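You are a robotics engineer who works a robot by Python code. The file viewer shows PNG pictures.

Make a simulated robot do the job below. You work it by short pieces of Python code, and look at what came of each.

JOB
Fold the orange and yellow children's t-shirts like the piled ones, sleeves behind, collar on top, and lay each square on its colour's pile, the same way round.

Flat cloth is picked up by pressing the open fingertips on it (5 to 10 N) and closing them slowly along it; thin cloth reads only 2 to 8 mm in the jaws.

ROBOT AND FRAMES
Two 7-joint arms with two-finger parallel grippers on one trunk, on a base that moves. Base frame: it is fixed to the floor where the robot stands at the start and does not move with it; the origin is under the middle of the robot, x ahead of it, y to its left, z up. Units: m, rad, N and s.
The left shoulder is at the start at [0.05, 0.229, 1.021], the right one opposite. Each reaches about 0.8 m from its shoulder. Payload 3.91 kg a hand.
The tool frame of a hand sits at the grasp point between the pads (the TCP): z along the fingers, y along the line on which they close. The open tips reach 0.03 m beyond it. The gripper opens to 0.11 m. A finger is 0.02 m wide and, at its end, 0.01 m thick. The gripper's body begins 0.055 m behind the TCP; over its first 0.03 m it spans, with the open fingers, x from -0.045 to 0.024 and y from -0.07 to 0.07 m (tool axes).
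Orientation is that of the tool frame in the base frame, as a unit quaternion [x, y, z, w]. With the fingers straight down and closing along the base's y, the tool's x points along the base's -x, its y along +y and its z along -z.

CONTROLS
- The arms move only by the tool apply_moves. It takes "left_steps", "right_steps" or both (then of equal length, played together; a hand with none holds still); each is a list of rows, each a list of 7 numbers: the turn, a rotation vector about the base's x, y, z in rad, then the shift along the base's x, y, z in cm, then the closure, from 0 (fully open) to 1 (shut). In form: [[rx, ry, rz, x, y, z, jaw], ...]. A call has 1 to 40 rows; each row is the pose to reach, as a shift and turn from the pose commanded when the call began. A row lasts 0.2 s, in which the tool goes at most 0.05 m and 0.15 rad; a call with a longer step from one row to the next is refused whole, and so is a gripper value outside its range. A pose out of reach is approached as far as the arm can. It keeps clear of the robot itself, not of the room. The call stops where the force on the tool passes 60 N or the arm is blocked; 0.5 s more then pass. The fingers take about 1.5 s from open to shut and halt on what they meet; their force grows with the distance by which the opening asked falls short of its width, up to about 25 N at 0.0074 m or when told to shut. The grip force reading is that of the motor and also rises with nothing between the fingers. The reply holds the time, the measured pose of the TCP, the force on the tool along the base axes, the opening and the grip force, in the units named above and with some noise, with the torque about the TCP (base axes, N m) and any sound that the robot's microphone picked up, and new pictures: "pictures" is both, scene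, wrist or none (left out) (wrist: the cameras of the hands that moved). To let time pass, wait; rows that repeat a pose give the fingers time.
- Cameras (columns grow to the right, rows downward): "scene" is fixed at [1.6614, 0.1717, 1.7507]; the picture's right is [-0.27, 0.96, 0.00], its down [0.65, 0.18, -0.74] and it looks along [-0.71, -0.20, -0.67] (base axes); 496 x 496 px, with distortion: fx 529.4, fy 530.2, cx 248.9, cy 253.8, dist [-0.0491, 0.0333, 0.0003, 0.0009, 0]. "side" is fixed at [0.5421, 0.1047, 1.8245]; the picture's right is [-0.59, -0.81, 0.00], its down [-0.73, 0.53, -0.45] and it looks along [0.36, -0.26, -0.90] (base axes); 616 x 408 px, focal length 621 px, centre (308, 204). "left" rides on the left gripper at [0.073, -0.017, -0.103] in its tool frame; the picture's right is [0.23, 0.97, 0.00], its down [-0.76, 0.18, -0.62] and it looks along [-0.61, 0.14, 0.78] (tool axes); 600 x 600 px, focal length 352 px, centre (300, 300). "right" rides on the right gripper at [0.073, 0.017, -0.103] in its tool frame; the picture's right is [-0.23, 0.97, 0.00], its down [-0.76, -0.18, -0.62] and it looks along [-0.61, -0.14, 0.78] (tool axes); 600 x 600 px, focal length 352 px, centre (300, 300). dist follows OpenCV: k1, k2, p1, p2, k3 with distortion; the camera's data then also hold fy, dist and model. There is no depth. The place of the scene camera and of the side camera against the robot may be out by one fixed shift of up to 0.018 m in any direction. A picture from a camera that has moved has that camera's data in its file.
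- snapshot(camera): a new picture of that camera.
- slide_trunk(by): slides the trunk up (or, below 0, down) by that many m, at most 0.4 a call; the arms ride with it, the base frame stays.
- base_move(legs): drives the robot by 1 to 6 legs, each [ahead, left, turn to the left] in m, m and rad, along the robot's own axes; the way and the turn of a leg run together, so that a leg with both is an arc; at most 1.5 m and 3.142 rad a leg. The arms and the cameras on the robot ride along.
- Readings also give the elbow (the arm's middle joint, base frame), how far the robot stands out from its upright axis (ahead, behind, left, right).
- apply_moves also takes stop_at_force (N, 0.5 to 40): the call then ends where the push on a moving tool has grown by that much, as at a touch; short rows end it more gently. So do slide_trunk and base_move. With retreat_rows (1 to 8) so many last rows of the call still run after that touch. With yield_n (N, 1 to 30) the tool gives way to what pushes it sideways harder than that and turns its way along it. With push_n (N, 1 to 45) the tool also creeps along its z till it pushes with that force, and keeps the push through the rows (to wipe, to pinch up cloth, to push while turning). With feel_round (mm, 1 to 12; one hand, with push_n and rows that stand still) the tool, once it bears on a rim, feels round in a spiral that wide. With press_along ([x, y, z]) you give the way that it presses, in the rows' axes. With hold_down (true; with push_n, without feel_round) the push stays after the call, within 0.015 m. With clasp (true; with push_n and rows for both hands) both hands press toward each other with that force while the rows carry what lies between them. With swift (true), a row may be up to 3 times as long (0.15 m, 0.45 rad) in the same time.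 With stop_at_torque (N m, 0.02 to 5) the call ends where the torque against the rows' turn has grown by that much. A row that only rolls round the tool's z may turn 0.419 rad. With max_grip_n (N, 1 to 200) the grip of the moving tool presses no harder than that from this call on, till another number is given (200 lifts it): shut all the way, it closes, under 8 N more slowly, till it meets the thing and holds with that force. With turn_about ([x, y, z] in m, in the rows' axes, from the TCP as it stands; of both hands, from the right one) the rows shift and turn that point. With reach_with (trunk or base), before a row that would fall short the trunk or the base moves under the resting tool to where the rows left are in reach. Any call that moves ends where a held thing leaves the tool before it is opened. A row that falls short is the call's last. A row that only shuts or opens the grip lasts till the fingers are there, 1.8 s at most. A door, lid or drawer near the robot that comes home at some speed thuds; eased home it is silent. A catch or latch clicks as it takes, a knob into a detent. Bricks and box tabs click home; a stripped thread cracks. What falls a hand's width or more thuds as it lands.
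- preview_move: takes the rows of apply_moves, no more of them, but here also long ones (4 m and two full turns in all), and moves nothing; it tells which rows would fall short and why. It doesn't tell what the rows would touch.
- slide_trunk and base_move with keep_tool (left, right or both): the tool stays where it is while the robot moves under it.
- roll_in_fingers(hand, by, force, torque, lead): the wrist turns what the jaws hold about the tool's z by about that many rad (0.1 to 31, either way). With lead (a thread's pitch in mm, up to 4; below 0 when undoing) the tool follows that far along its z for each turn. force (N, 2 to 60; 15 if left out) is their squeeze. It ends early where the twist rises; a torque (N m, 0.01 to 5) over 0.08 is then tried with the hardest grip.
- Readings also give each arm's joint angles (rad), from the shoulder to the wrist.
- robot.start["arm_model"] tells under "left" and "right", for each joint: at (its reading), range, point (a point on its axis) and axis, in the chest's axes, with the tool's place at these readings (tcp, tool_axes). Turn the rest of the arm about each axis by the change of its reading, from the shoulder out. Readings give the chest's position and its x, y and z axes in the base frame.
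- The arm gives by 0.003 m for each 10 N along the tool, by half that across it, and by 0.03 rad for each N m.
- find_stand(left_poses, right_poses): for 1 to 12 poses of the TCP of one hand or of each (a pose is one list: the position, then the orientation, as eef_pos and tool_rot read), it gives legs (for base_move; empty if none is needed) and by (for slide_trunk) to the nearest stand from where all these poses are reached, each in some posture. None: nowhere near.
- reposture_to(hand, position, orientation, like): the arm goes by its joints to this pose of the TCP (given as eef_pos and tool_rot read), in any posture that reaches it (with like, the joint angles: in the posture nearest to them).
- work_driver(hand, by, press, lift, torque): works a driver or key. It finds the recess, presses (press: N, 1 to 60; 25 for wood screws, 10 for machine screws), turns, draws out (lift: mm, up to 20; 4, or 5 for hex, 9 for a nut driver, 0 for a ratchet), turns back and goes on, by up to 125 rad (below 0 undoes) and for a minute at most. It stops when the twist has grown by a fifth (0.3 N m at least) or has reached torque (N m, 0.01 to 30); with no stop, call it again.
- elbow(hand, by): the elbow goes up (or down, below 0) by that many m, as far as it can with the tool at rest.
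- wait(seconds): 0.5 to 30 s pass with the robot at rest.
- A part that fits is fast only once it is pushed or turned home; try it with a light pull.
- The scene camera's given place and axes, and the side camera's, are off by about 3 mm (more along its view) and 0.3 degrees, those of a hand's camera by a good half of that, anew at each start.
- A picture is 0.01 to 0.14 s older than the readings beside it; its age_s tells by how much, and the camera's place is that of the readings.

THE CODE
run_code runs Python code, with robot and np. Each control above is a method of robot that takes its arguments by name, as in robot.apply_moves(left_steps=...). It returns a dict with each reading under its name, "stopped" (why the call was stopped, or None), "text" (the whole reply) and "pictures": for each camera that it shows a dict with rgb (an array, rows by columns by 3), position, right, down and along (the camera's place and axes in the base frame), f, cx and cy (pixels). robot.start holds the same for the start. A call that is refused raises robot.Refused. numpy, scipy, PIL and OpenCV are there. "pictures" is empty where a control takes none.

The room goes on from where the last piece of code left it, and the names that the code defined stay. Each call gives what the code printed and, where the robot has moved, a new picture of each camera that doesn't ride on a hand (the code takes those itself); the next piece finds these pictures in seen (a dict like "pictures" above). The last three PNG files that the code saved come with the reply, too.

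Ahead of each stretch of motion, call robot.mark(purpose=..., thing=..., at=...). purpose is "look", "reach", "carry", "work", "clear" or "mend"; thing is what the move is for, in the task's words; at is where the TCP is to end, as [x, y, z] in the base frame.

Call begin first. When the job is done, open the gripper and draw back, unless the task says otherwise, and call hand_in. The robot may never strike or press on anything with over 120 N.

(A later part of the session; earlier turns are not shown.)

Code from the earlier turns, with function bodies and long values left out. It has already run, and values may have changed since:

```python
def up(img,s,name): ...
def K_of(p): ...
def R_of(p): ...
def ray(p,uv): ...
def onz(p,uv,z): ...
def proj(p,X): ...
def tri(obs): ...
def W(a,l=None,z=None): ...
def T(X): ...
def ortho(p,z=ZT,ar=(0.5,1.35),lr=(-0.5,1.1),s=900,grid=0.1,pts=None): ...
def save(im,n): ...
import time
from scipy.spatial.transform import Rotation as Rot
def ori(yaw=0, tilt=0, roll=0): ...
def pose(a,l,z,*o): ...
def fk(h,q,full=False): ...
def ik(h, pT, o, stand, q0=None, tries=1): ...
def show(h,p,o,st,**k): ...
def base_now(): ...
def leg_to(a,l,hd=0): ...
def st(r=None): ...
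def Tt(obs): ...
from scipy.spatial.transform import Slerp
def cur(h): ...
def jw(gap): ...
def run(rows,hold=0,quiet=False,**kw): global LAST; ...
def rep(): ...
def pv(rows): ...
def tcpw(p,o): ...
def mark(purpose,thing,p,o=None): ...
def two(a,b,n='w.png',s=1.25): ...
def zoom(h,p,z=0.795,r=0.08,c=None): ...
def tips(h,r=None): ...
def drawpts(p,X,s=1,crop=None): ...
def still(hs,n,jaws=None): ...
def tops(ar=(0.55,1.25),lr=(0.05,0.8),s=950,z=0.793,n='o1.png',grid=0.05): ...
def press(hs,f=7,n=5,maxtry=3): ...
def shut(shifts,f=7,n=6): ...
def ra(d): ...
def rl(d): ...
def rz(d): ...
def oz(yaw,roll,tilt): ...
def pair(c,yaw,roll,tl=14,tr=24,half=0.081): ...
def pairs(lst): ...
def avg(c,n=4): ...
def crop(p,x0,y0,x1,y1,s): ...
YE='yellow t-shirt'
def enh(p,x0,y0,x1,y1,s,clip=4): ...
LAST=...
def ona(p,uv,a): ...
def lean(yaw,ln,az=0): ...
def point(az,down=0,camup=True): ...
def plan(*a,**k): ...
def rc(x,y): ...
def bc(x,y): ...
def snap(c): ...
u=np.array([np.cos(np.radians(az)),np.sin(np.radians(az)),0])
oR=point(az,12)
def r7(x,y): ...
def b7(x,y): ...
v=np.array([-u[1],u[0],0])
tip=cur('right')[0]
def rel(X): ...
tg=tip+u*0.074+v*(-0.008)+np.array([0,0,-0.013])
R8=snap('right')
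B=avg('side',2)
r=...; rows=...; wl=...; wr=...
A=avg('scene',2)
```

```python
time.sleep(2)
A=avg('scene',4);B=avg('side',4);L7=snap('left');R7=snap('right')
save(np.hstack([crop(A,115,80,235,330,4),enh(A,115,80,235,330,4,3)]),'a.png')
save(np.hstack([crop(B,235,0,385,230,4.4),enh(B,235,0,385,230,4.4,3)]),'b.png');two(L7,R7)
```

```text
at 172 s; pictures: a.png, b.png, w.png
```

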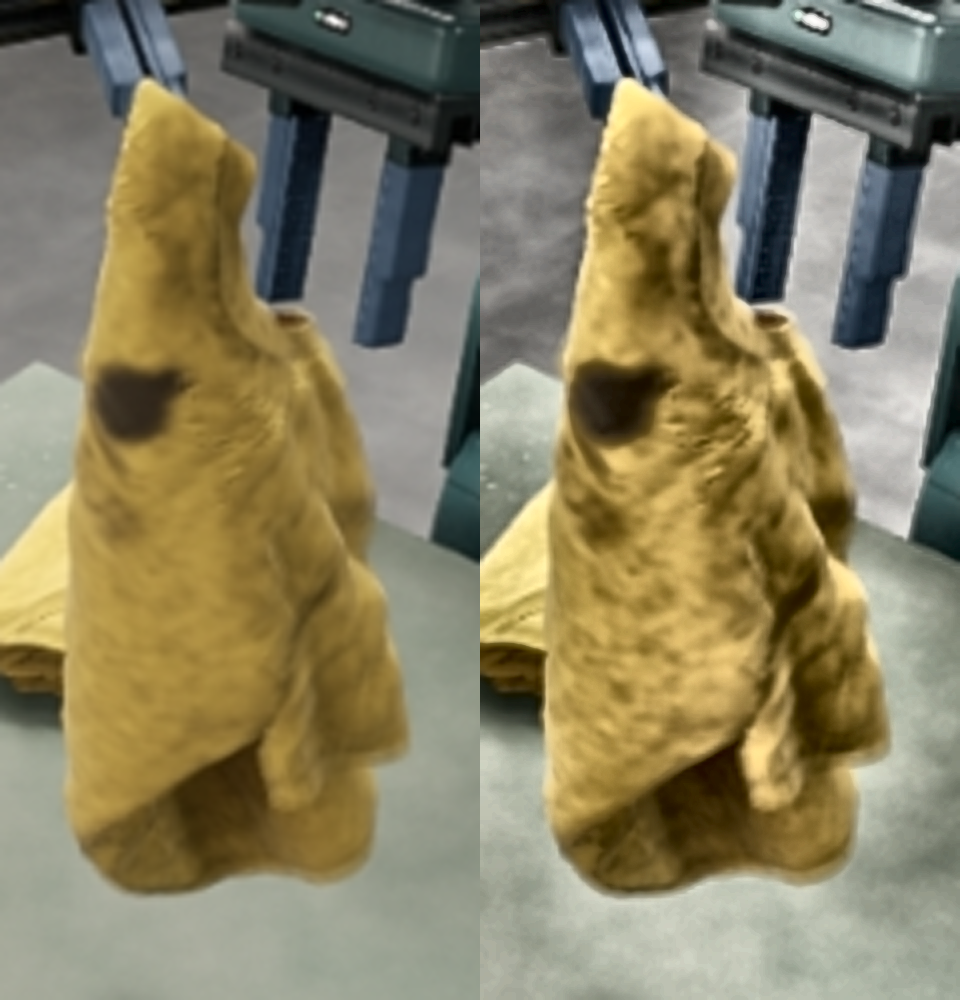

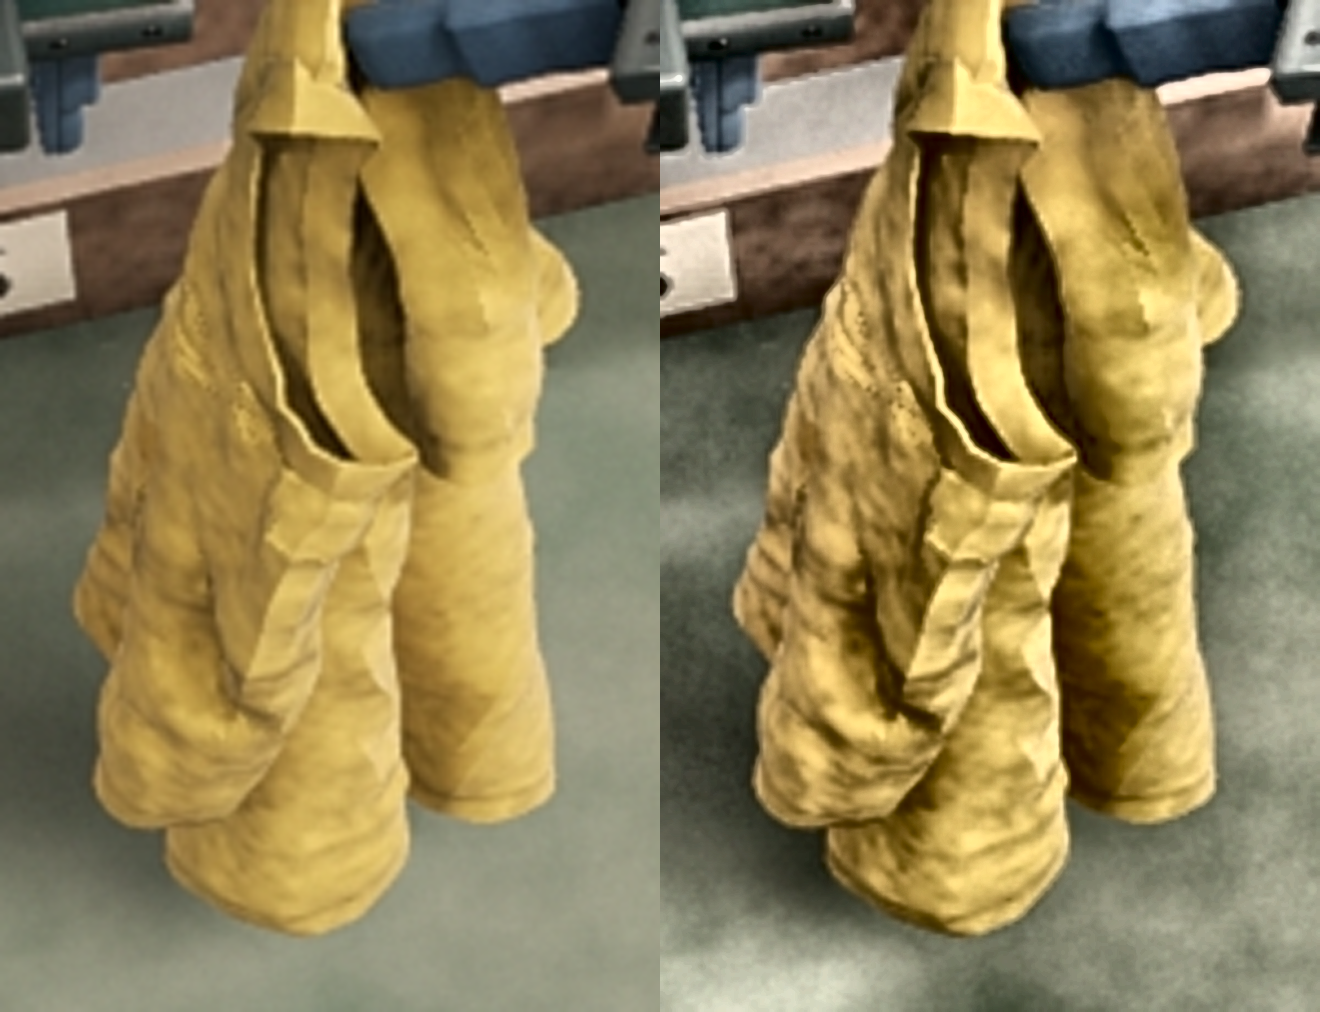

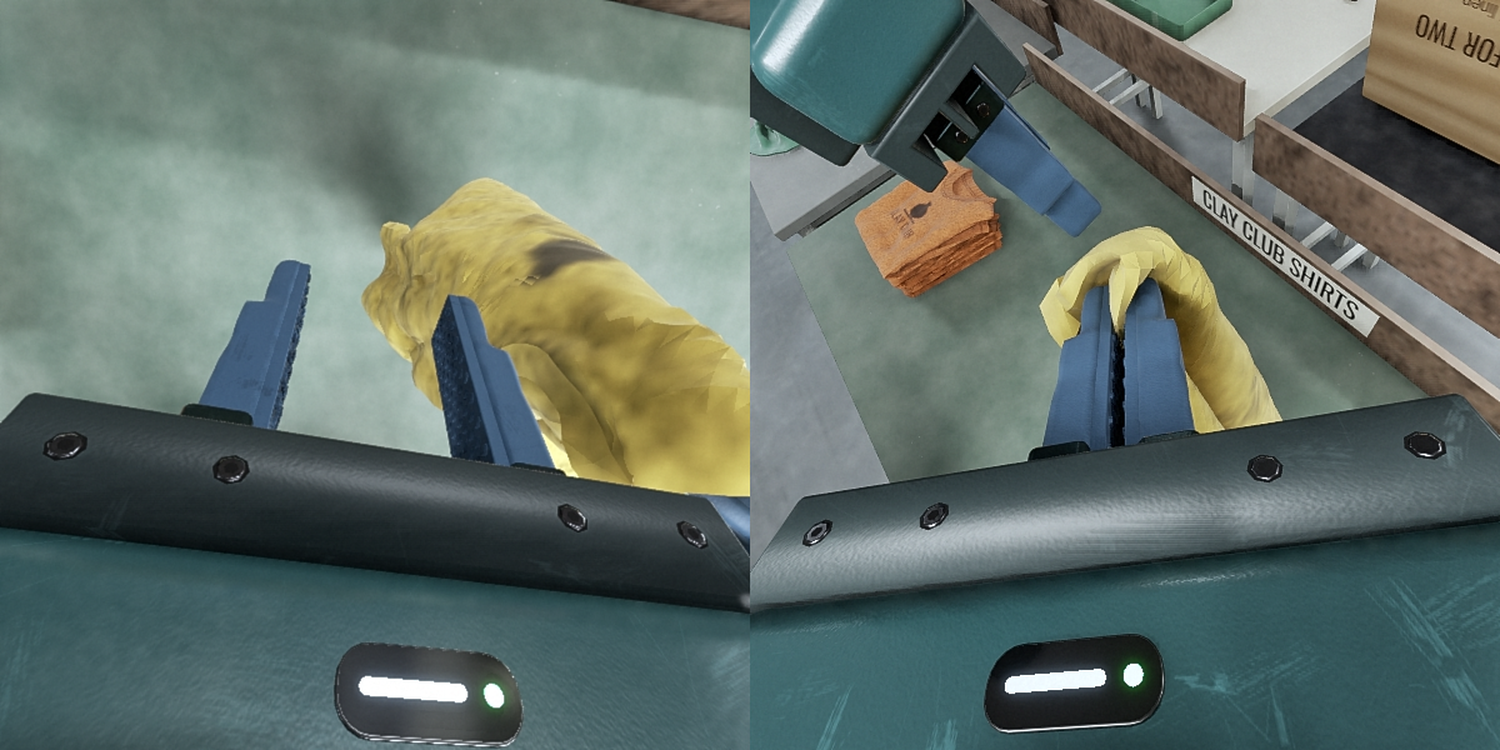

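```python
def ac(x,y): return (115+x/4,80+y/4)
def bc(x,y): return (235+x/4.4,y/4.4)
for n,u1,u2 in [('sh1',(362,510),(290,672)),('neck1',(305,316),(365,466)),('cuff',(408,755),(130,822)),('cuff2',(290,805),(80,620))]:
    print(n,Tt([(A,ac(*u1)),(B,bc(*u2))]))
print(T(LAST['right_elbow']))
azl=-40;ul=np.array([np.cos(np.radians(azl)),np.sin(np.radians(azl)),0])
for G2,azr,dn in [((1.0,0.11,1.31),25,28),((1.0,0.11,1.31),25,20),((0.98,0.11,1.30),30,22)]:
    G2=np.array(G2);rdy=G2+[-0.045,0.05,-0.19]-0.13*ul
    wl=[((0.955,0.32,1.28),lean(168,22),jw(0.045)),((0.90,0.33,1.20),rl(-15)*ori(150,-40),None),(rdy,point(azl,15),jw(0.04))]
    wr=[((0.95,0.13,1.305),point(52,dn),1),(G2*0.6+np.array([0.95,0.13,1.305])*0.4,point((azr+52)/2,dn),1),(G2,point(azr,dn),1)]
    pv(plan(wl,wr))
```

```text
sh1 (array([0.8835, 0.18  , 1.1095]), [array([-1.2, -0.5]), array([-1.3,  1.3])])
neck1 (array([0.8831, 0.1561, 1.2094]), [array([0.2, 0.1]), array([ 0.3, -0.3])])
cuff (array([0.9118, 0.2278, 0.9915]), [array([0., 0.]), array([ 0.1, -0.1])])
cuff2 (array([0.9863, 0.2218, 1.0103]), [array([2.7, 1. ]), array([ 2.6, -2.6])])
[ 0.60048757 -0.18762859  1.4881    ]
rows 13 preview: right hand would fall short: row 9, 10, 11, 12, 13 (row 9: joint 3, 5 at its end (1 is at the shoulder); short by 0.006 m and 0.07 rad; another posture of the arm reaches the last pose; with reach_with the robot looks for a place from which the rows are in reach)
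rows 13 preview: every row is in reach
rows 13 preview: every row is in reach
at 172 s; pictures: scene, side
```

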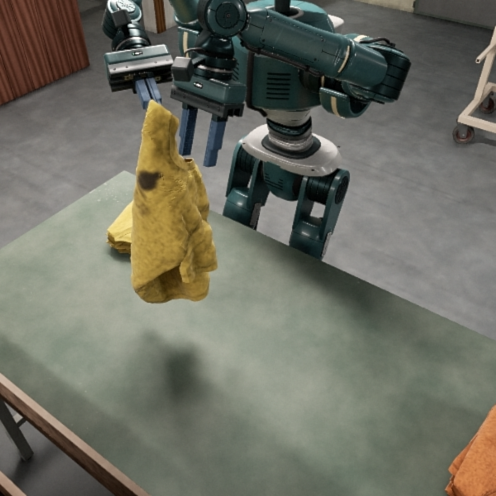

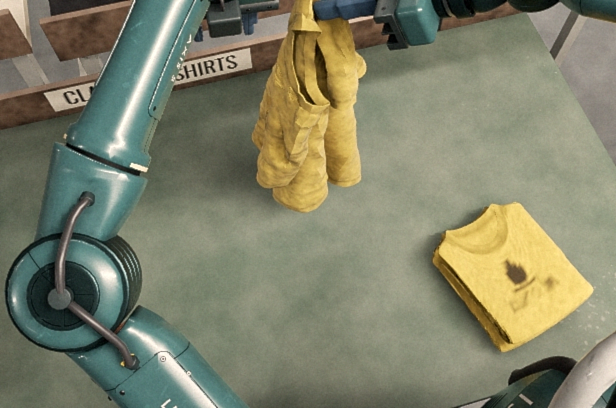

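```python
G2=np.array((1.0,0.11,1.31));azr,dn=25,20
rdy=np.array([0.977,0.176,1.125])-0.12*ul
wl=[((0.955,0.33,1.28),lean(168,22),jw(0.045)),((0.90,0.33,1.20),rl(-15)*ori(150,-40),None),(rdy,point(azl,15),jw(0.04))]
wr=[((0.95,0.13,1.305),point(52,dn),1),(G2*0.6+np.array([0.95,0.13,1.305])*0.4,point((azr+52)/2,dn),1),(G2,point(azr,dn),1)]
rows=plan(wl,wr);r=pv(rows)
mark('reach',YE,rdy,point(azl,15))
if 'every row' in r['text']: run(rows);time.sleep(2)
A=avg('scene',2);B=avg('side',2);L7=snap('left')
save(np.hstack([crop(L7,130,0,470,380,2.1),enh(L7,130,0,470,380,2.1,3)]),'a.png')
save(np.hstack([crop(A,80,100,230,340,4),crop(B,220,0,400,240,4)]),'b.png')
```

```text
rows 13 preview: every row is in reach
t 175.2 stopped: None base [ 0.38   0.033 -0.706] cz 1.2294
  left tip [0.8851 0.2531 1.1245] F [-1.3 -0.7  1.2] gap 0.0418 gf 0.1 q [ 1.5   1.48 -1.67  2.18 -1.82  0.14  0.15]
  right tip [1.0001 0.1106 1.3097] F [-0.8 -0.5 -1.3] gap 0.0025 gf 25.1 q [ 2.5   0.04 -2.3   1.52 -2.    0.44  1.63]
  > left joints allow a turn about the tool's z of: [4.189, -2.793]
  > right joints allow a turn about the tool's z of: [2.443, -5.061]
at 176 s; pictures: scene, side, a.png, b.png
```

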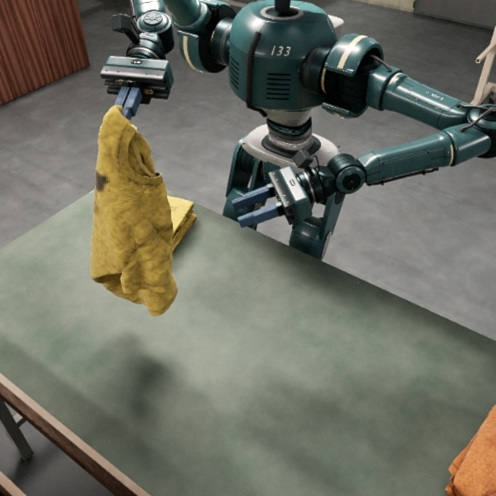

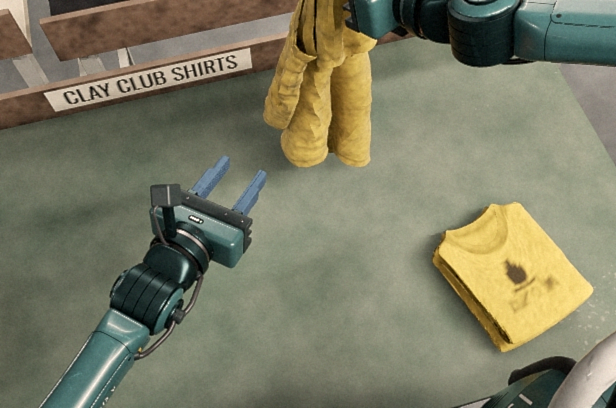

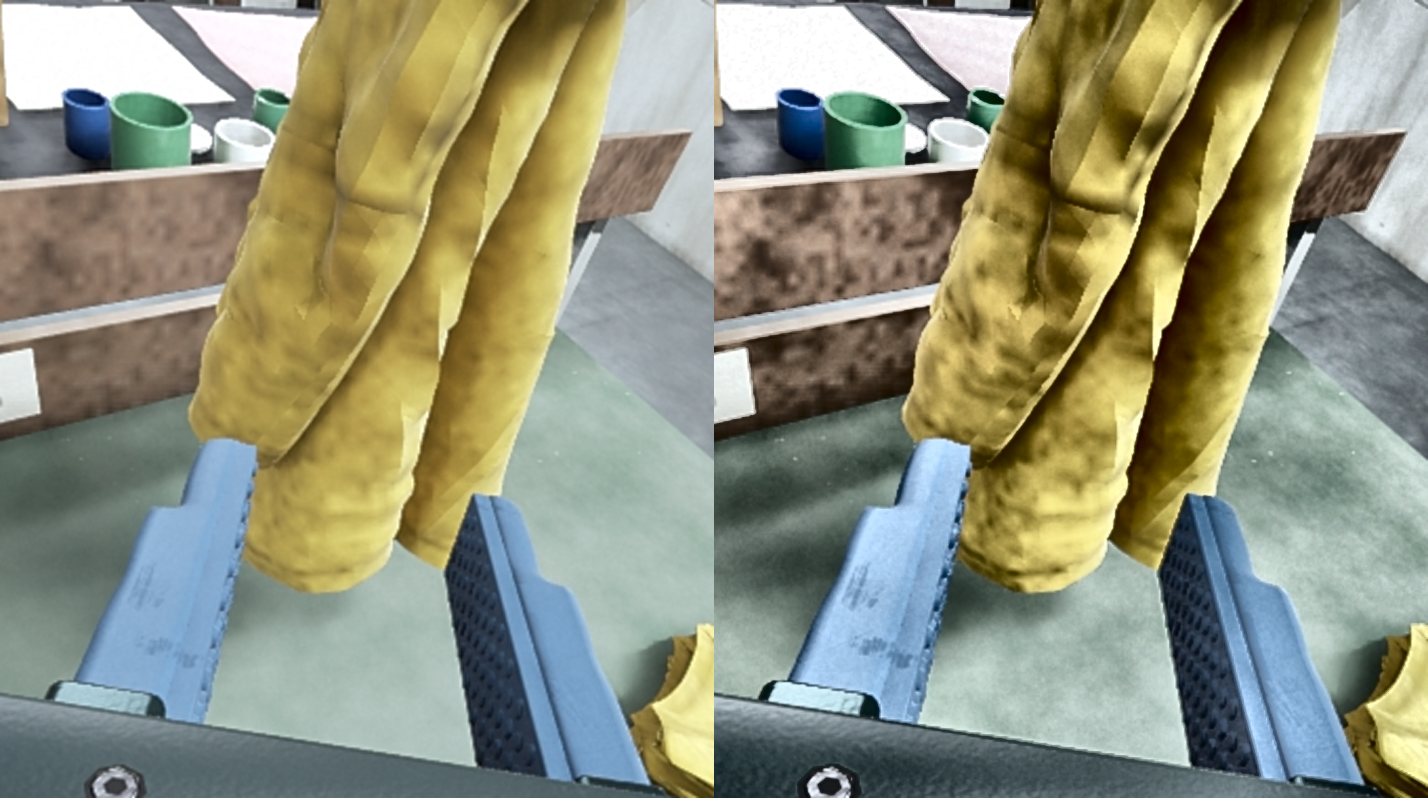

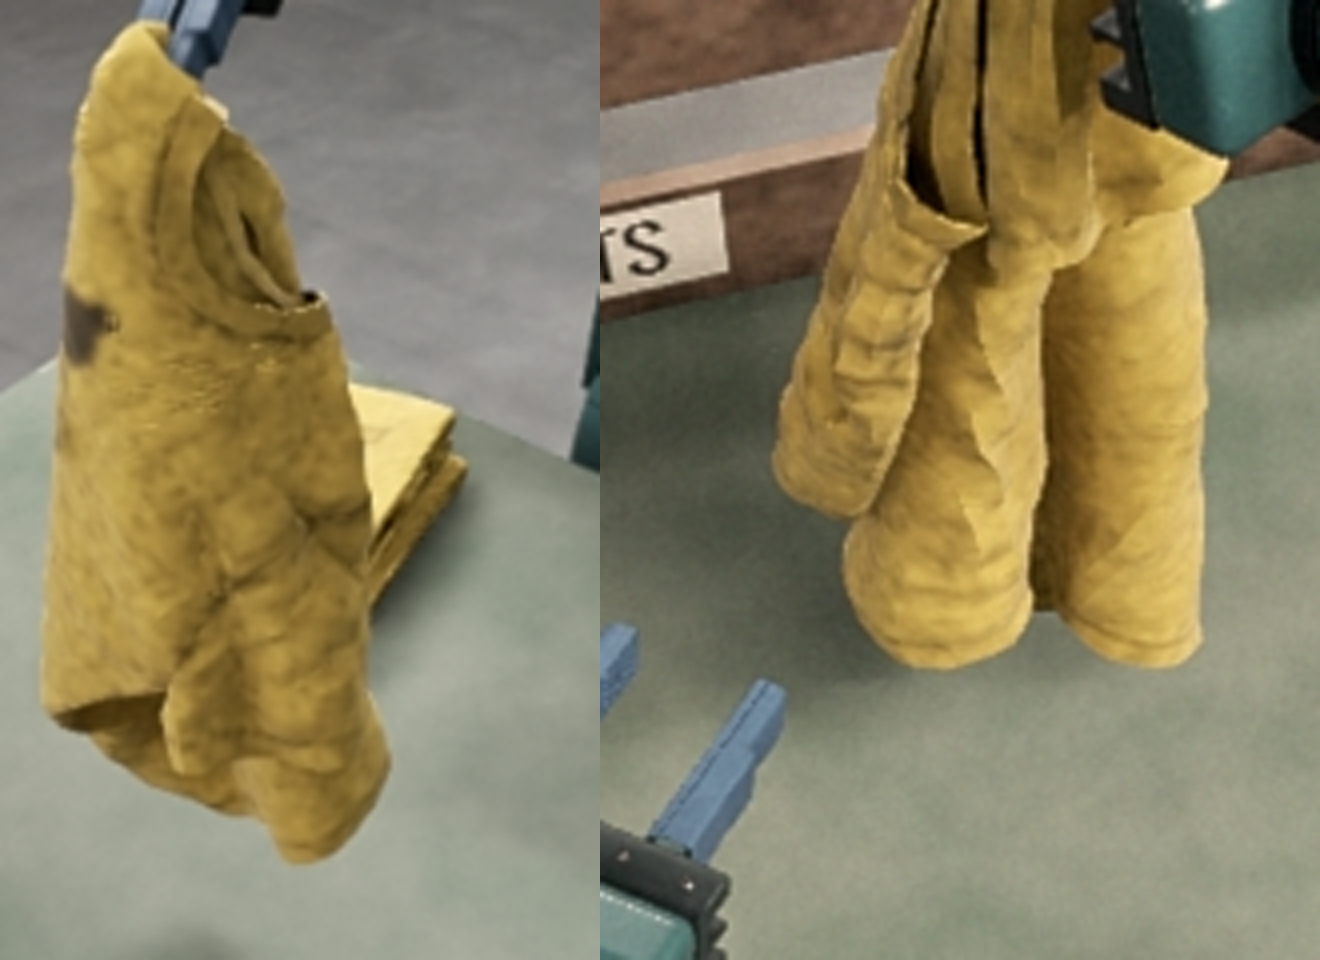

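```python
def ac(x,y): return (80+x/4,100+y/4)
def bc(x,y): return (220+(x-600)/4,y/4)
tip=cur('left')[0];vl=np.array([-ul[1],ul[0],0])
def rel(X): d=X-tip;return 'fwd %.3f left %.3f up %.3f'%(d@ul,d@vl,d[2])
for n,obs in [('seam mid',[(L7,r7(385,210)),(B,bc(878,349))]),('seam L',[(L7,r7(340,192)),(B,bc(840,335))]),('seam R',[(L7,r7(424,210)),(B,bc(915,345))]),('seam AB',[(A,ac(366,505)),(B,bc(900,348))]),('seam AL',[(A,ac(366,505)),(L7,r7(405,212))]),('bottom',[(A,ac(300,862)),(B,bc(925,668))]),('bottom L',[(A,ac(300,862)),(L7,r7(320,592))]),('cuff',[(A,ac(335,770)),(B,bc(845,517))]),('neck',[(A,ac(322,298)),(B,bc(950,222))])]:
    X,e=Tt(obs);print(n,X,e,rel(X))
```

```text
seam mid [0.9829 0.1681 1.1245] [array([2.4, 2.8]), array([-1.1, -1.3])] fwd 0.130 left -0.002 up 0.000
seam L [0.9909 0.1797 1.1267] [array([3.1, 3.3]), array([-1.4, -1.5])] fwd 0.128 left 0.012 up 0.002
seam R [0.9799 0.1553 1.1252] [array([1.6, 2. ]), array([-0.7, -1. ])] fwd 0.135 left -0.014 up 0.001
seam AB [0.9753 0.1673 1.1211] [array([-4.4, -2.1]), array([-4.5,  4.7])] fwd 0.124 left -0.008 up -0.003
seam AL [0.9749 0.1752 1.1265] [array([-1.3, -2.9]), array([-7.4,  6.7])] fwd 0.119 left -0.002 up 0.002
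bottom [1.0049 0.1381 0.8685] [array([5. , 1.9]), array([ 4.6, -4.7])] fwd 0.166 left -0.011 up -0.256
bottom L [1.0096 0.1249 0.874 ] [array([-1.3, -1.2]), array([-2.2,  2.1])] fwd 0.178 left -0.018 up -0.250
cuff [1.0143 0.175  0.9762] [array([0.5, 0.2]), array([ 0.5, -0.6])] fwd 0.149 left 0.023 up -0.148
neck [0.9567 0.148  1.212 ] [array([0.3, 0.2]), array([ 0.4, -0.5])] fwd 0.122 left -0.034 up 0.088
at 176 s; pictures: none, as the robot has not moved
```

```python
oL=point(azl,12)
tg=tip+ul*0.147+vl*(-0.007)+np.array([0,0,0.009])
mark('reach',YE,tg,oL)
rows=plan([(tip+ul*0.085+vl*(-0.006)+[0,0,0.017],oL,None),(tg,oL,None)],None,v=0.028);r=pv(rows)
if 'every row' in r['text']: run(rows)
L8=snap('left');B=snap('side');A=snap('scene')
save(np.hstack([crop(L8,130,0,470,380,2.1),drawpts(B,tips('left'),4.6,(220,0,380,175))[:798]]),'a.png')
```

```text
rows 7 preview: every row is in reach
t 177.8 stopped: None base [ 0.38   0.033 -0.706] cz 1.2298
  left tip [0.9931 0.1527 1.1335] F [-1.7 -0.4  1.4] gap 0.0418 gf 0.2 q [ 1.3   0.98 -1.38  1.85 -2.41  0.28  0.7 ]
  right tip [1.     0.11   1.3099] F [-0.6 -0.4 -1.4] gap 0.0025 gf 25.6 q [ 2.5   0.04 -2.3   1.52 -2.    0.43  1.64]
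  > left joints allow a turn about the tool's z of: [4.189, -3.84]
at 178 s; pictures: scene, side, a.png
```

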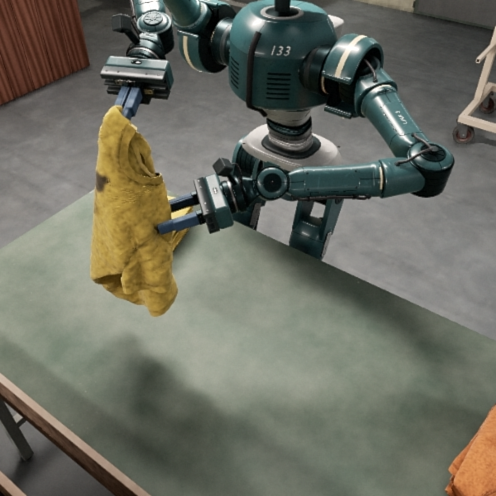

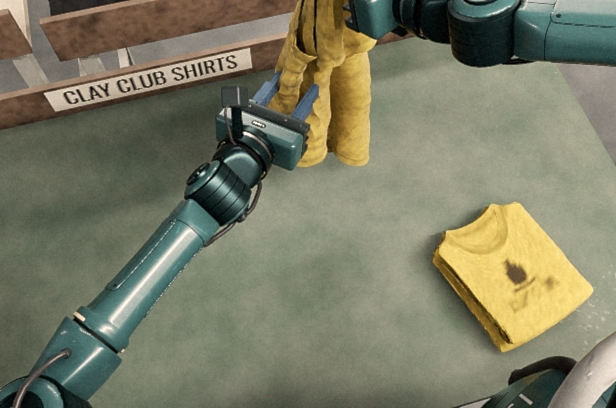

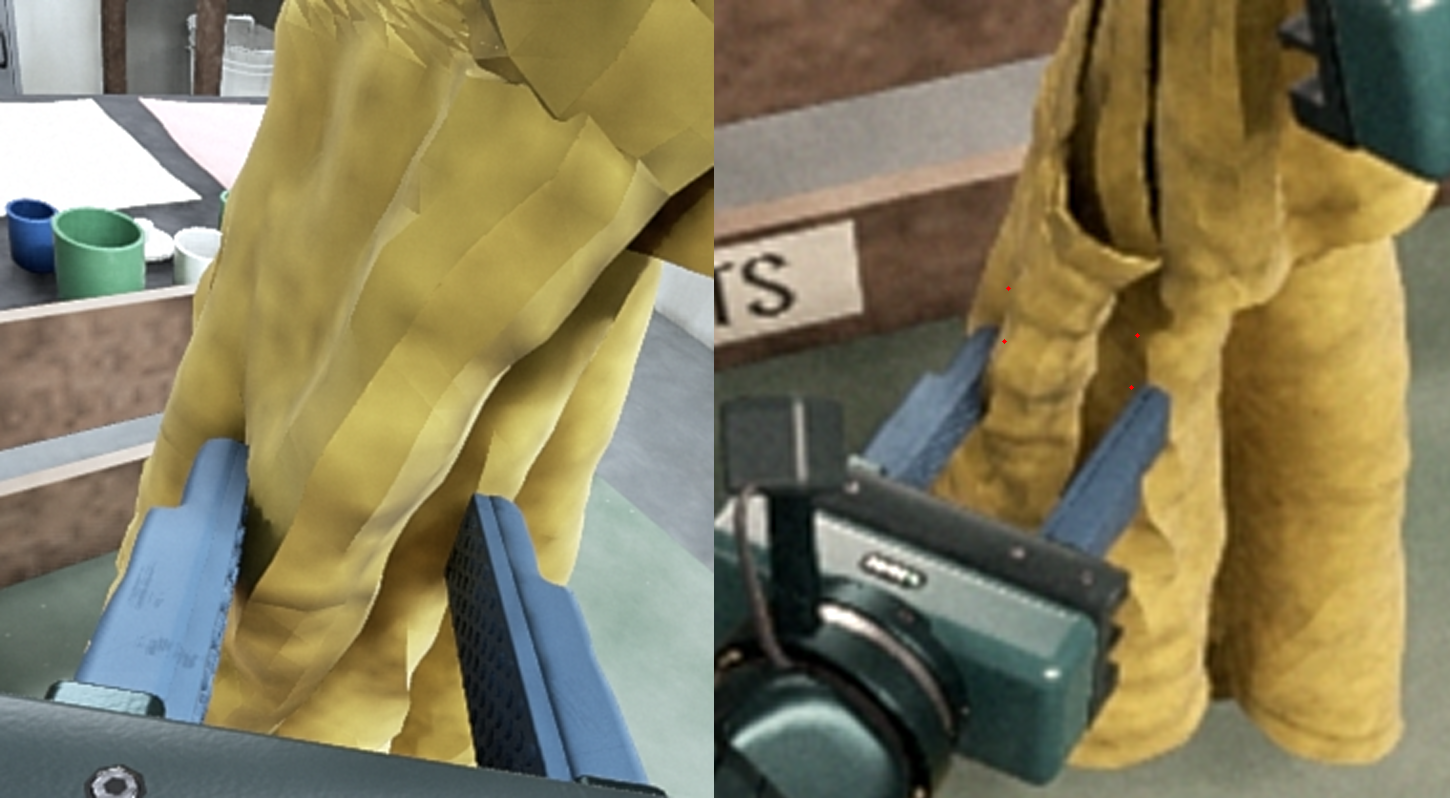

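```python
run(plan([(tg+ul*0.009,oL,jw(0.036)),(tg+ul*0.010+vl*0.002,oL,1)],None,v=0.02,nmin=6),hold=3)
L8=snap('left');B=snap('side')
save(np.hstack([crop(L8,130,0,470,380,2.1),drawpts(B,tips('left'),4.6,(220,0,380,175))[:798]]),'a.png')
```

```text
t 181.2 stopped: None base [ 0.38   0.033 -0.706] cz 1.2298
  left tip [1.0021 0.1484 1.1335] F [-1.8 -0.3  1.3] gap 0.0025 gf 25.0 q [ 1.3   0.95 -1.38  1.82 -2.4   0.26  0.69]
  right tip [0.9999 0.11   1.3097] F [-0.8 -0.3 -1.4] gap 0.0025 gf 25.3 q [ 2.5   0.04 -2.3   1.52 -2.    0.43  1.64]
  > left_mean force: [-1.88, 0.31, 1.33]
  > right_mean force: [-0.77, -0.1, -1.39]
  > left joints allow a turn about the tool's z of: [4.189, -3.84]
at 182 s; pictures: scene, side, a.png
```

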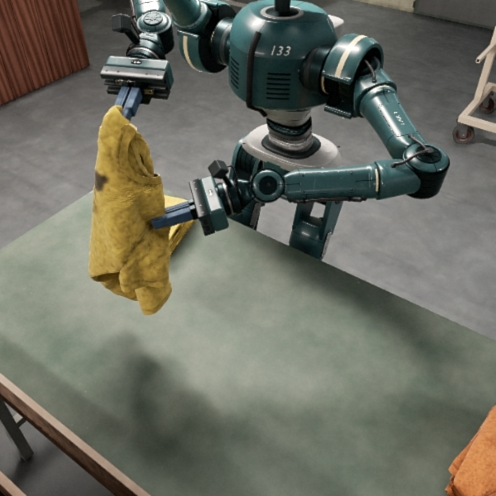

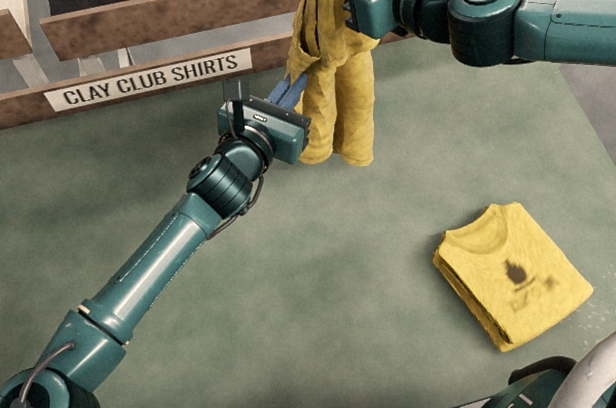

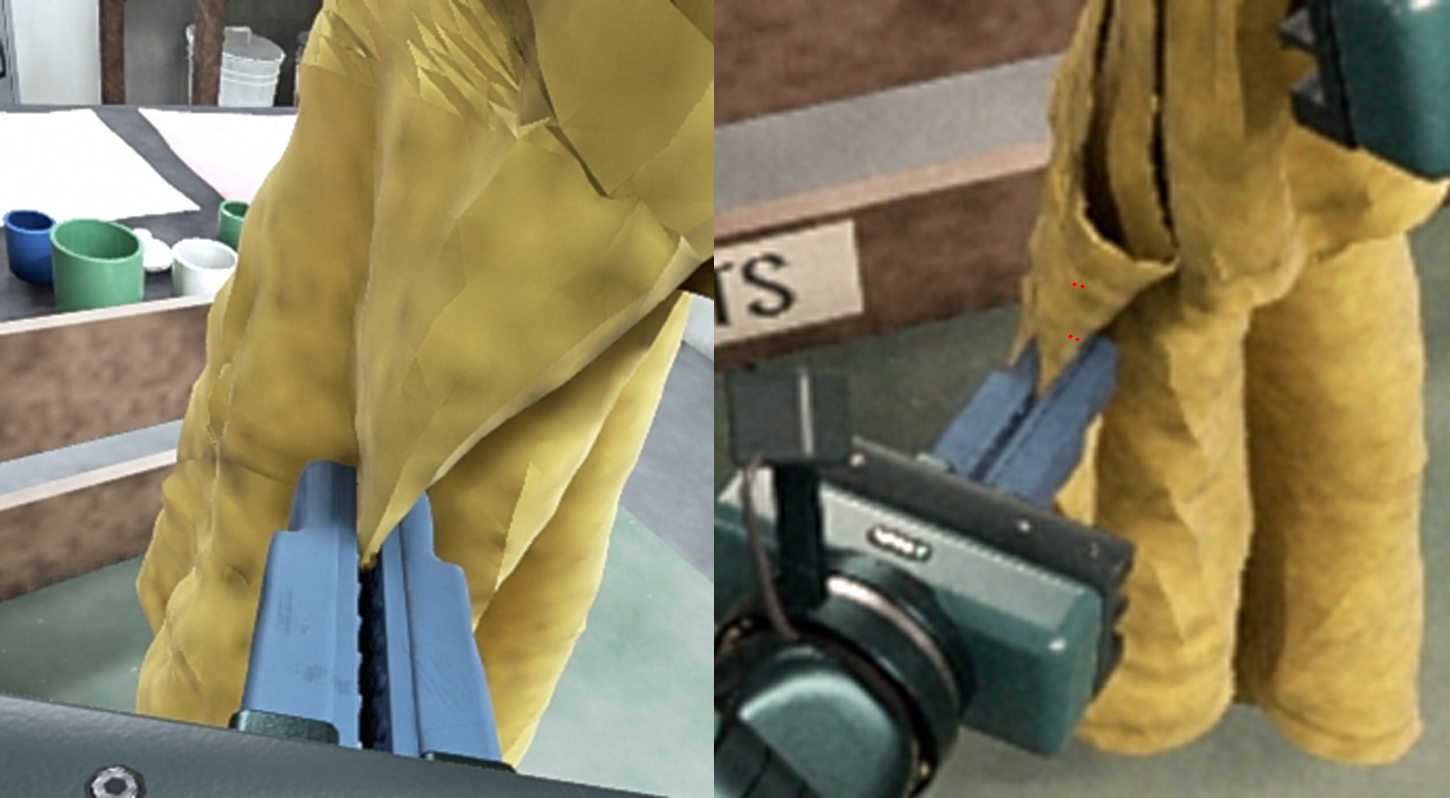

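```python
def sh(c,yaw,span,roll=0,tl=0,tr=0):
    # yaw: azimuth the chest faces; roll>0: fingers lean toward the back side (wrist leads toward the chest side); tl/tr: inward lean
    n=np.array([-np.sin(np.radians(yaw)),np.cos(np.radians(yaw)),0]);c=np.array(c,float)
    return (c+n*span/2,rz(yaw)*rl(roll)*ori(90,-tl),1),(c-n*span/2,rz(yaw)*rl(roll)*ori(-90,-tr),1)
for yaw,ro,tl,tr in [(-20,-20,25,30),(-20,-30,30,40),(0,-25,30,35)]:
    l1,r1=sh((0.93,0.18,1.27),yaw,0.205,ro,tl,tr)
    wl=[((1.0,0.215,1.165),Slerp([0,1],Rot.concatenate([cur('left')[1],l1[1]]))(0.35),1),l1]
    wr=[((0.965,0.085,1.295),Slerp([0,1],Rot.concatenate([cur('right')[1],r1[1]]))(0.4),1),r1]
    rows=plan(wl,wr,v=0.03);r=pv(rows)
    if 'every row' in r['text']:
        mark('work',YE,l1[0],l1[1]);run(rows);time.sleep(1.5);break
A=avg('scene',2);B=avg('side',2);L7=snap('left');R7=snap('right');two(L7,R7)
save(np.hstack([crop(A,80,80,280,340,3.5),crop(B,170,0,400,260,3.5)]),'b.png')
```

```text
rows 13 preview: every row is in reach
t 185.2 stopped: None base [ 0.38   0.033 -0.706] cz 1.229
  left tip [0.9644 0.2763 1.2703] F [-1.1 -0.8 -0.5] gap 0.0025 gf 24.6 q [ 1.85  0.67 -1.22  0.94 -1.25  1.78 -1.54]
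  right tip [0.8943 0.0835 1.2703] F [-0.4 -0.5 -0.4] gap 0.0025 gf 24.6 q [ 2.35  0.26 -1.89  1.51 -1.1   1.   -0.14]
  > left joints allow a turn about the tool's z of: [1.396, -4.712]
  > right joints allow a turn about the tool's z of: [3.665, -2.967]
at 188 s; pictures: scene, side, w.png, b.png
```

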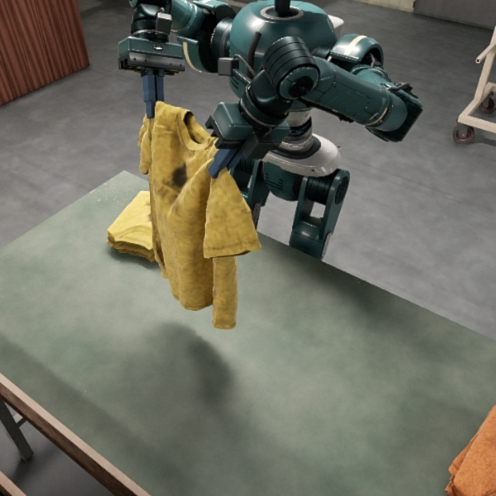

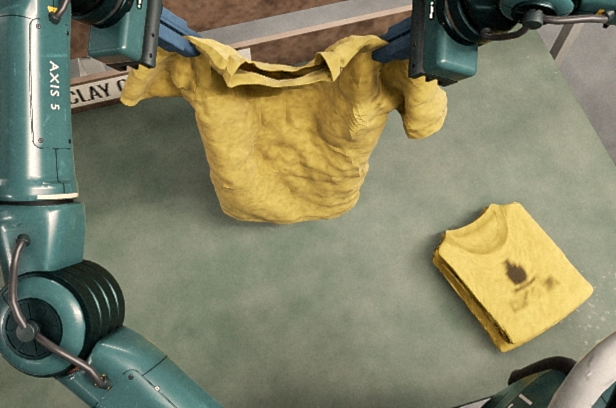

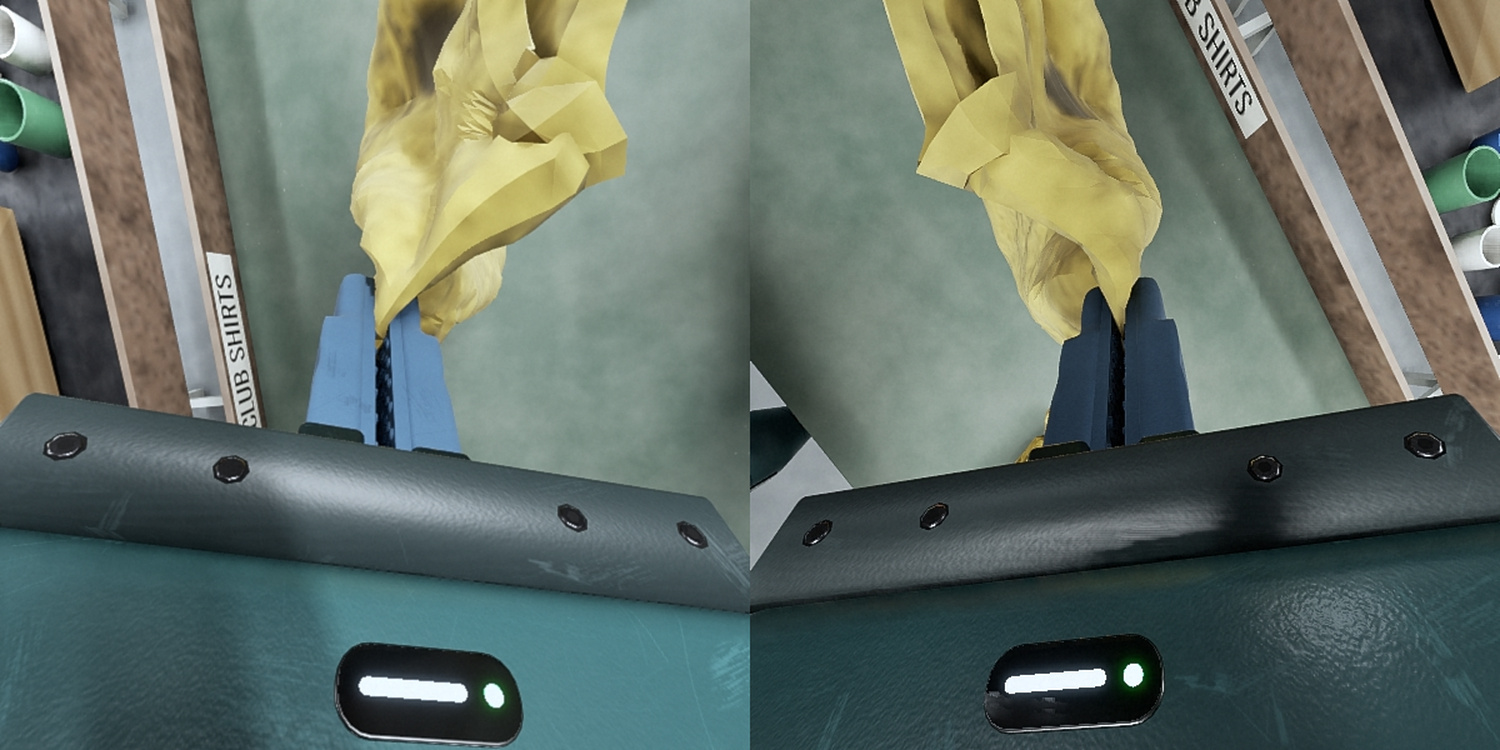

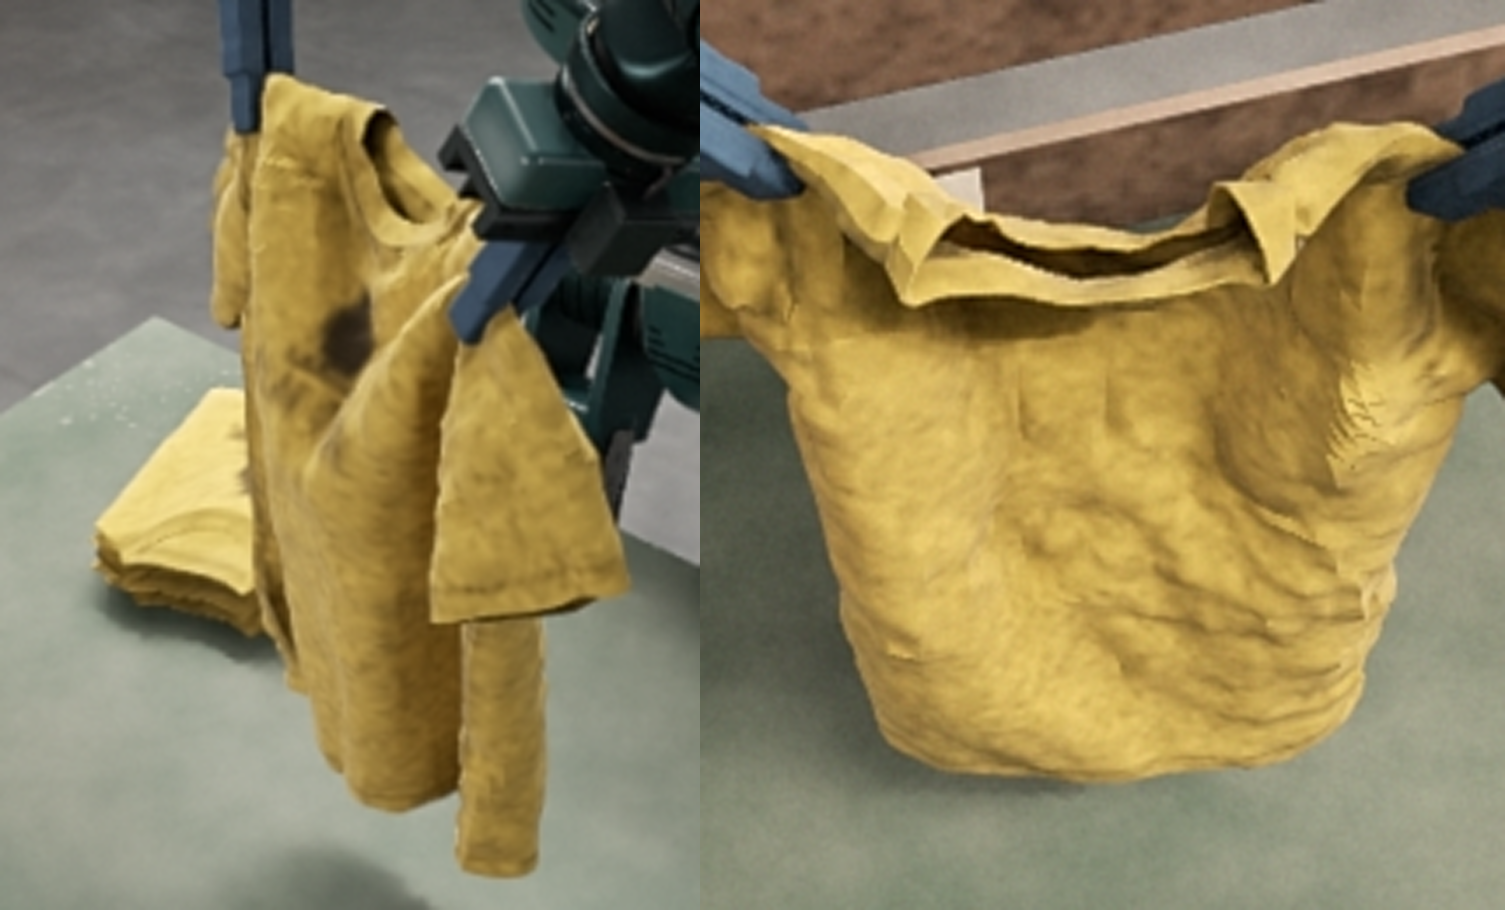

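```python
def shs(lst):
    P=[sh(*x) for x in lst];return [p[0] for p in P],[p[1] for p in P]
b=base_now();cz=LAST['chest position'][2]
SP=0.228
for lb,czz in [(0.25,1.13),(0.20,1.13),(0.16,1.10),(0.20,1.08)]:
    d=np.array([0.385-b[0],lb-b[1],czz-cz])
    for l0,r0,r1 in [(0.62,55,35),(0.58,60,30)]:
        lst=[((0.86,0.22,1.30),-55,0.22,5,15,20),(np.array((0.805,l0,1.20))-d,-90,SP,r0,5,10),(np.array((0.805,0.40,1.0))-d,-90,SP,45,3,6),(np.array((0.805,0.19,0.80))-d,-90,SP,r1,0,3)]
        wl,wr=shs(lst);rows=plan(wl,wr,v=0.048,w=0.145)
        print(lb,czz,l0,len(rows['left_steps']),robot.preview_move(**rows)['text'][:400])
```

```text
0.25 1.13 0.62 27 left hand would fall short: row 4, 5, 6, 7, 8, 9, 10, 11, 12, 13, 14, 15, 24, 25, 26, 27 (row 4: joint 6 at its end (1 is at the shoulder); short by 0.006 m and 0.122 rad; no clear posture reaches the last pose from here; it does with the base 0.071 m ahead and -0.071 to the left; it does with the tool turned by [-0.454, -0.157, -0.209] rad about the base axes; with reach_with the robot looks for 
0.25 1.13 0.58 27 left hand would fall short: row 4, 5, 6, 7, 8, 9, 10, 11, 12, 13, 14, 15, 25, 26, 27 (row 4: joint 6 at its end (1 is at the shoulder); short by 0.006 m and 0.122 rad; no clear posture reaches the last pose from here; it does with the base 0.1 m ahead and 0.0 to the left; it does with the tool turned by [-0.454, -0.175, -0.175] rad about the base axes; with reach_with the robot looks for a place f
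0.2 1.13 0.62 28 left hand would fall short: row 4, 5, 6, 7, 8, 9, 10, 11, 12, 13, 14, 15, 16, 27, 28 (row 4: joint 6 at its end (1 is at the shoulder); short by 0.005 m and 0.122 rad; no clear posture reaches the last pose from here; it does with the base 0.1 m ahead and 0.0 to the left; it does with the tool turned by [-0.489, 0.175, 0.0] rad about the base axes; with reach_with the robot looks for a place from 
0.2 1.13 0.58 27 left hand would fall short: row 4, 5, 6, 7, 8, 9, 10, 11, 12, 13, 14, 15, 27 (row 4: joint 6 at its end (1 is at the shoulder); short by 0.006 m and 0.122 rad; the last pose is in reach with the trunk moved by -0.05 m; with reach_with the robot looks for a place from which the rows are in reach)
right hand would fall short: row 10, 11 (row 10: the arm would meet the other arm; short by 0.018 m and
0.16 1.1 0.62 28 left hand would fall short: row 4, 5, 6, 7, 8, 9, 10, 11, 12, 13, 14, 15, 16, 17 (row 4: joint 6 at its end (1 is at the shoulder); short by 0.005 m and 0.122 rad; another posture of the arm reaches the last pose; with reach_with the robot looks for a place from which the rows are in reach)
right hand would fall short: row 9, 10, 11, 12, 13, 14, 15, 16 (row 9: the arm would meet the other arm; sho
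0.16 1.1 0.58 27 left hand would fall short: row 4, 5, 6, 7, 8, 9, 10, 11, 12, 13, 14, 15, 16 (row 4: joint 6 at its end (1 is at the shoulder); short by 0.005 m and 0.122 rad; another posture of the arm reaches the last pose; with reach_with the robot looks for a place from which the rows are in reach)
right hand would fall short: row 10, 11, 12, 13, 14, 15 (row 10: the arm would meet the other arm; short by 0.04
0.2 1.08 0.62 28 left hand would fall short: row 4, 5, 6, 7, 8, 9, 10, 11, 12, 13, 14, 15, 16, 17, 18, 28 (row 4: joint 6 at its end (1 is at the shoulder); short by 0.005 m and 0.105 rad; no clear posture reaches the last pose from here; it does with the base 0.1 m ahead and 0.0 to the left; it does with the tool turned by [-0.227, -0.087, -0.105] rad about the base axes; with reach_with the robot looks for a pla
0.2 1.08 0.58 27 left hand would fall short: row 4, 5, 6, 7, 8, 9, 10, 11, 12, 13, 14, 15, 16, 17 (row 4: joint 6 at its end (1 is at the shoulder); short by 0.005 m and 0.105 rad; another posture of the arm reaches the last pose; with reach_with the robot looks for a place from which the rows are in reach)
right hand would fall short: row 10, 11, 12, 13, 14, 15, 16, 17 (row 10: the arm would meet the other arm; s
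at 188 s; pictures: scene, side
```

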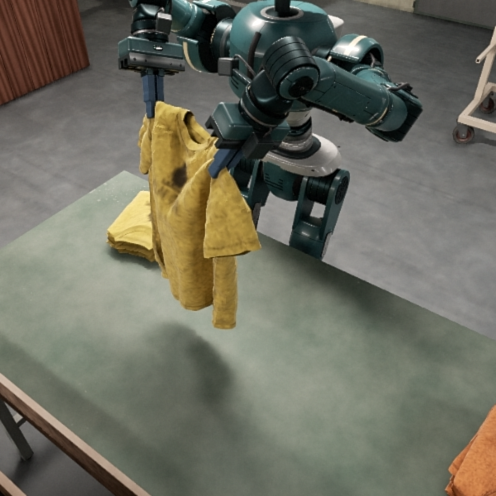

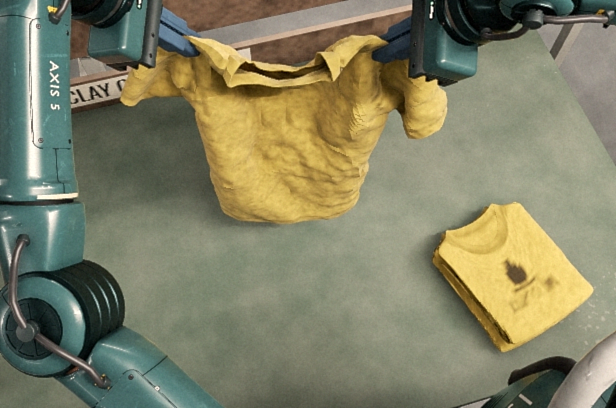

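```python
def sh2(c,yaw,span,rl_,rr_,tl,tr): return sh(c,yaw,span,rl_,tl,tr)[0],sh(c,yaw,span,rr_,tl,tr)[1]
def shs2(lst):
    P=[sh2(*x) for x in lst];return [p[0] for p in P],[p[1] for p in P]
for lb,czz in [(0.30,1.18),(0.33,1.15),(0.28,1.13)]:
    d=np.array([0.40-b[0],lb-b[1],czz-cz])
    for l0,rL,rR in [(0.66,-10,30),(0.66,0,40)]:
        lst=[((0.86,0.25,1.27),-55,0.22,-15,5,15,20),(np.array((0.80,l0,1.19))-d,-90,SP,rL,rR,0,10),(np.array((0.80,0.46,1.0))-d,-90,SP,15,30,-3,6),(np.array((0.80,0.255,0.80))-d,-90,SP,25,35,-5,3)]
        wl,wr=shs2(lst);rows=plan(wl,wr,v=0.048,w=0.145)
        t_=robot.preview_move(**rows)['text']
        print(lb,czz,rL,rR,len(rows['left_steps']),[x[:170] for x in t_.split('\n')])
```

```text
0.3 1.18 -10 30 25 ["right hand would fall short: row 10, 11, 12, 13, 14 (row 10: the arm would meet the robot's body; short by 0.043 m and 0.105 rad; another posture of the arm reaches the l"]
0.3 1.18 0 40 25 ["right hand would fall short: row 10, 11, 12, 13 (row 10: the arm would meet the robot's body; short by 0.011 m and 0.035 rad; another posture of the arm reaches the last "]
0.33 1.15 -10 30 25 ['left hand would fall short: row 24, 25 (row 24: joint 2 at its end (1 is at the shoulder); short by 0.008 m and 0.0 rad; no clear posture reaches the last pose from here;', "right hand would fall short: row 10, 11, 12 (row 10: the arm would meet the robot's body; short by 0.018 m and 0.052 rad; another posture of the arm reaches the last pose"]
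0.33 1.15 0 40 25 ['left hand would fall short: row 24, 25 (row 24: joint 2 at its end (1 is at the shoulder); short by 0.008 m and 0.0 rad; no clear posture reaches the last pose from here;']
0.28 1.13 -10 30 26 ["right hand would fall short: row 10, 11, 12, 13, 14 (row 10: the arm would meet the robot's body; short by 0.039 m and 0.087 rad; another posture of the arm reaches the l"]
0.28 1.13 0 40 26 ["right hand would fall short: row 10, 11, 12, 13, 14 (row 10: the arm would meet the robot's body; short by 0.011 m and 0.035 rad; another posture of the arm reaches the l"]
at 188 s; pictures: scene, side
```

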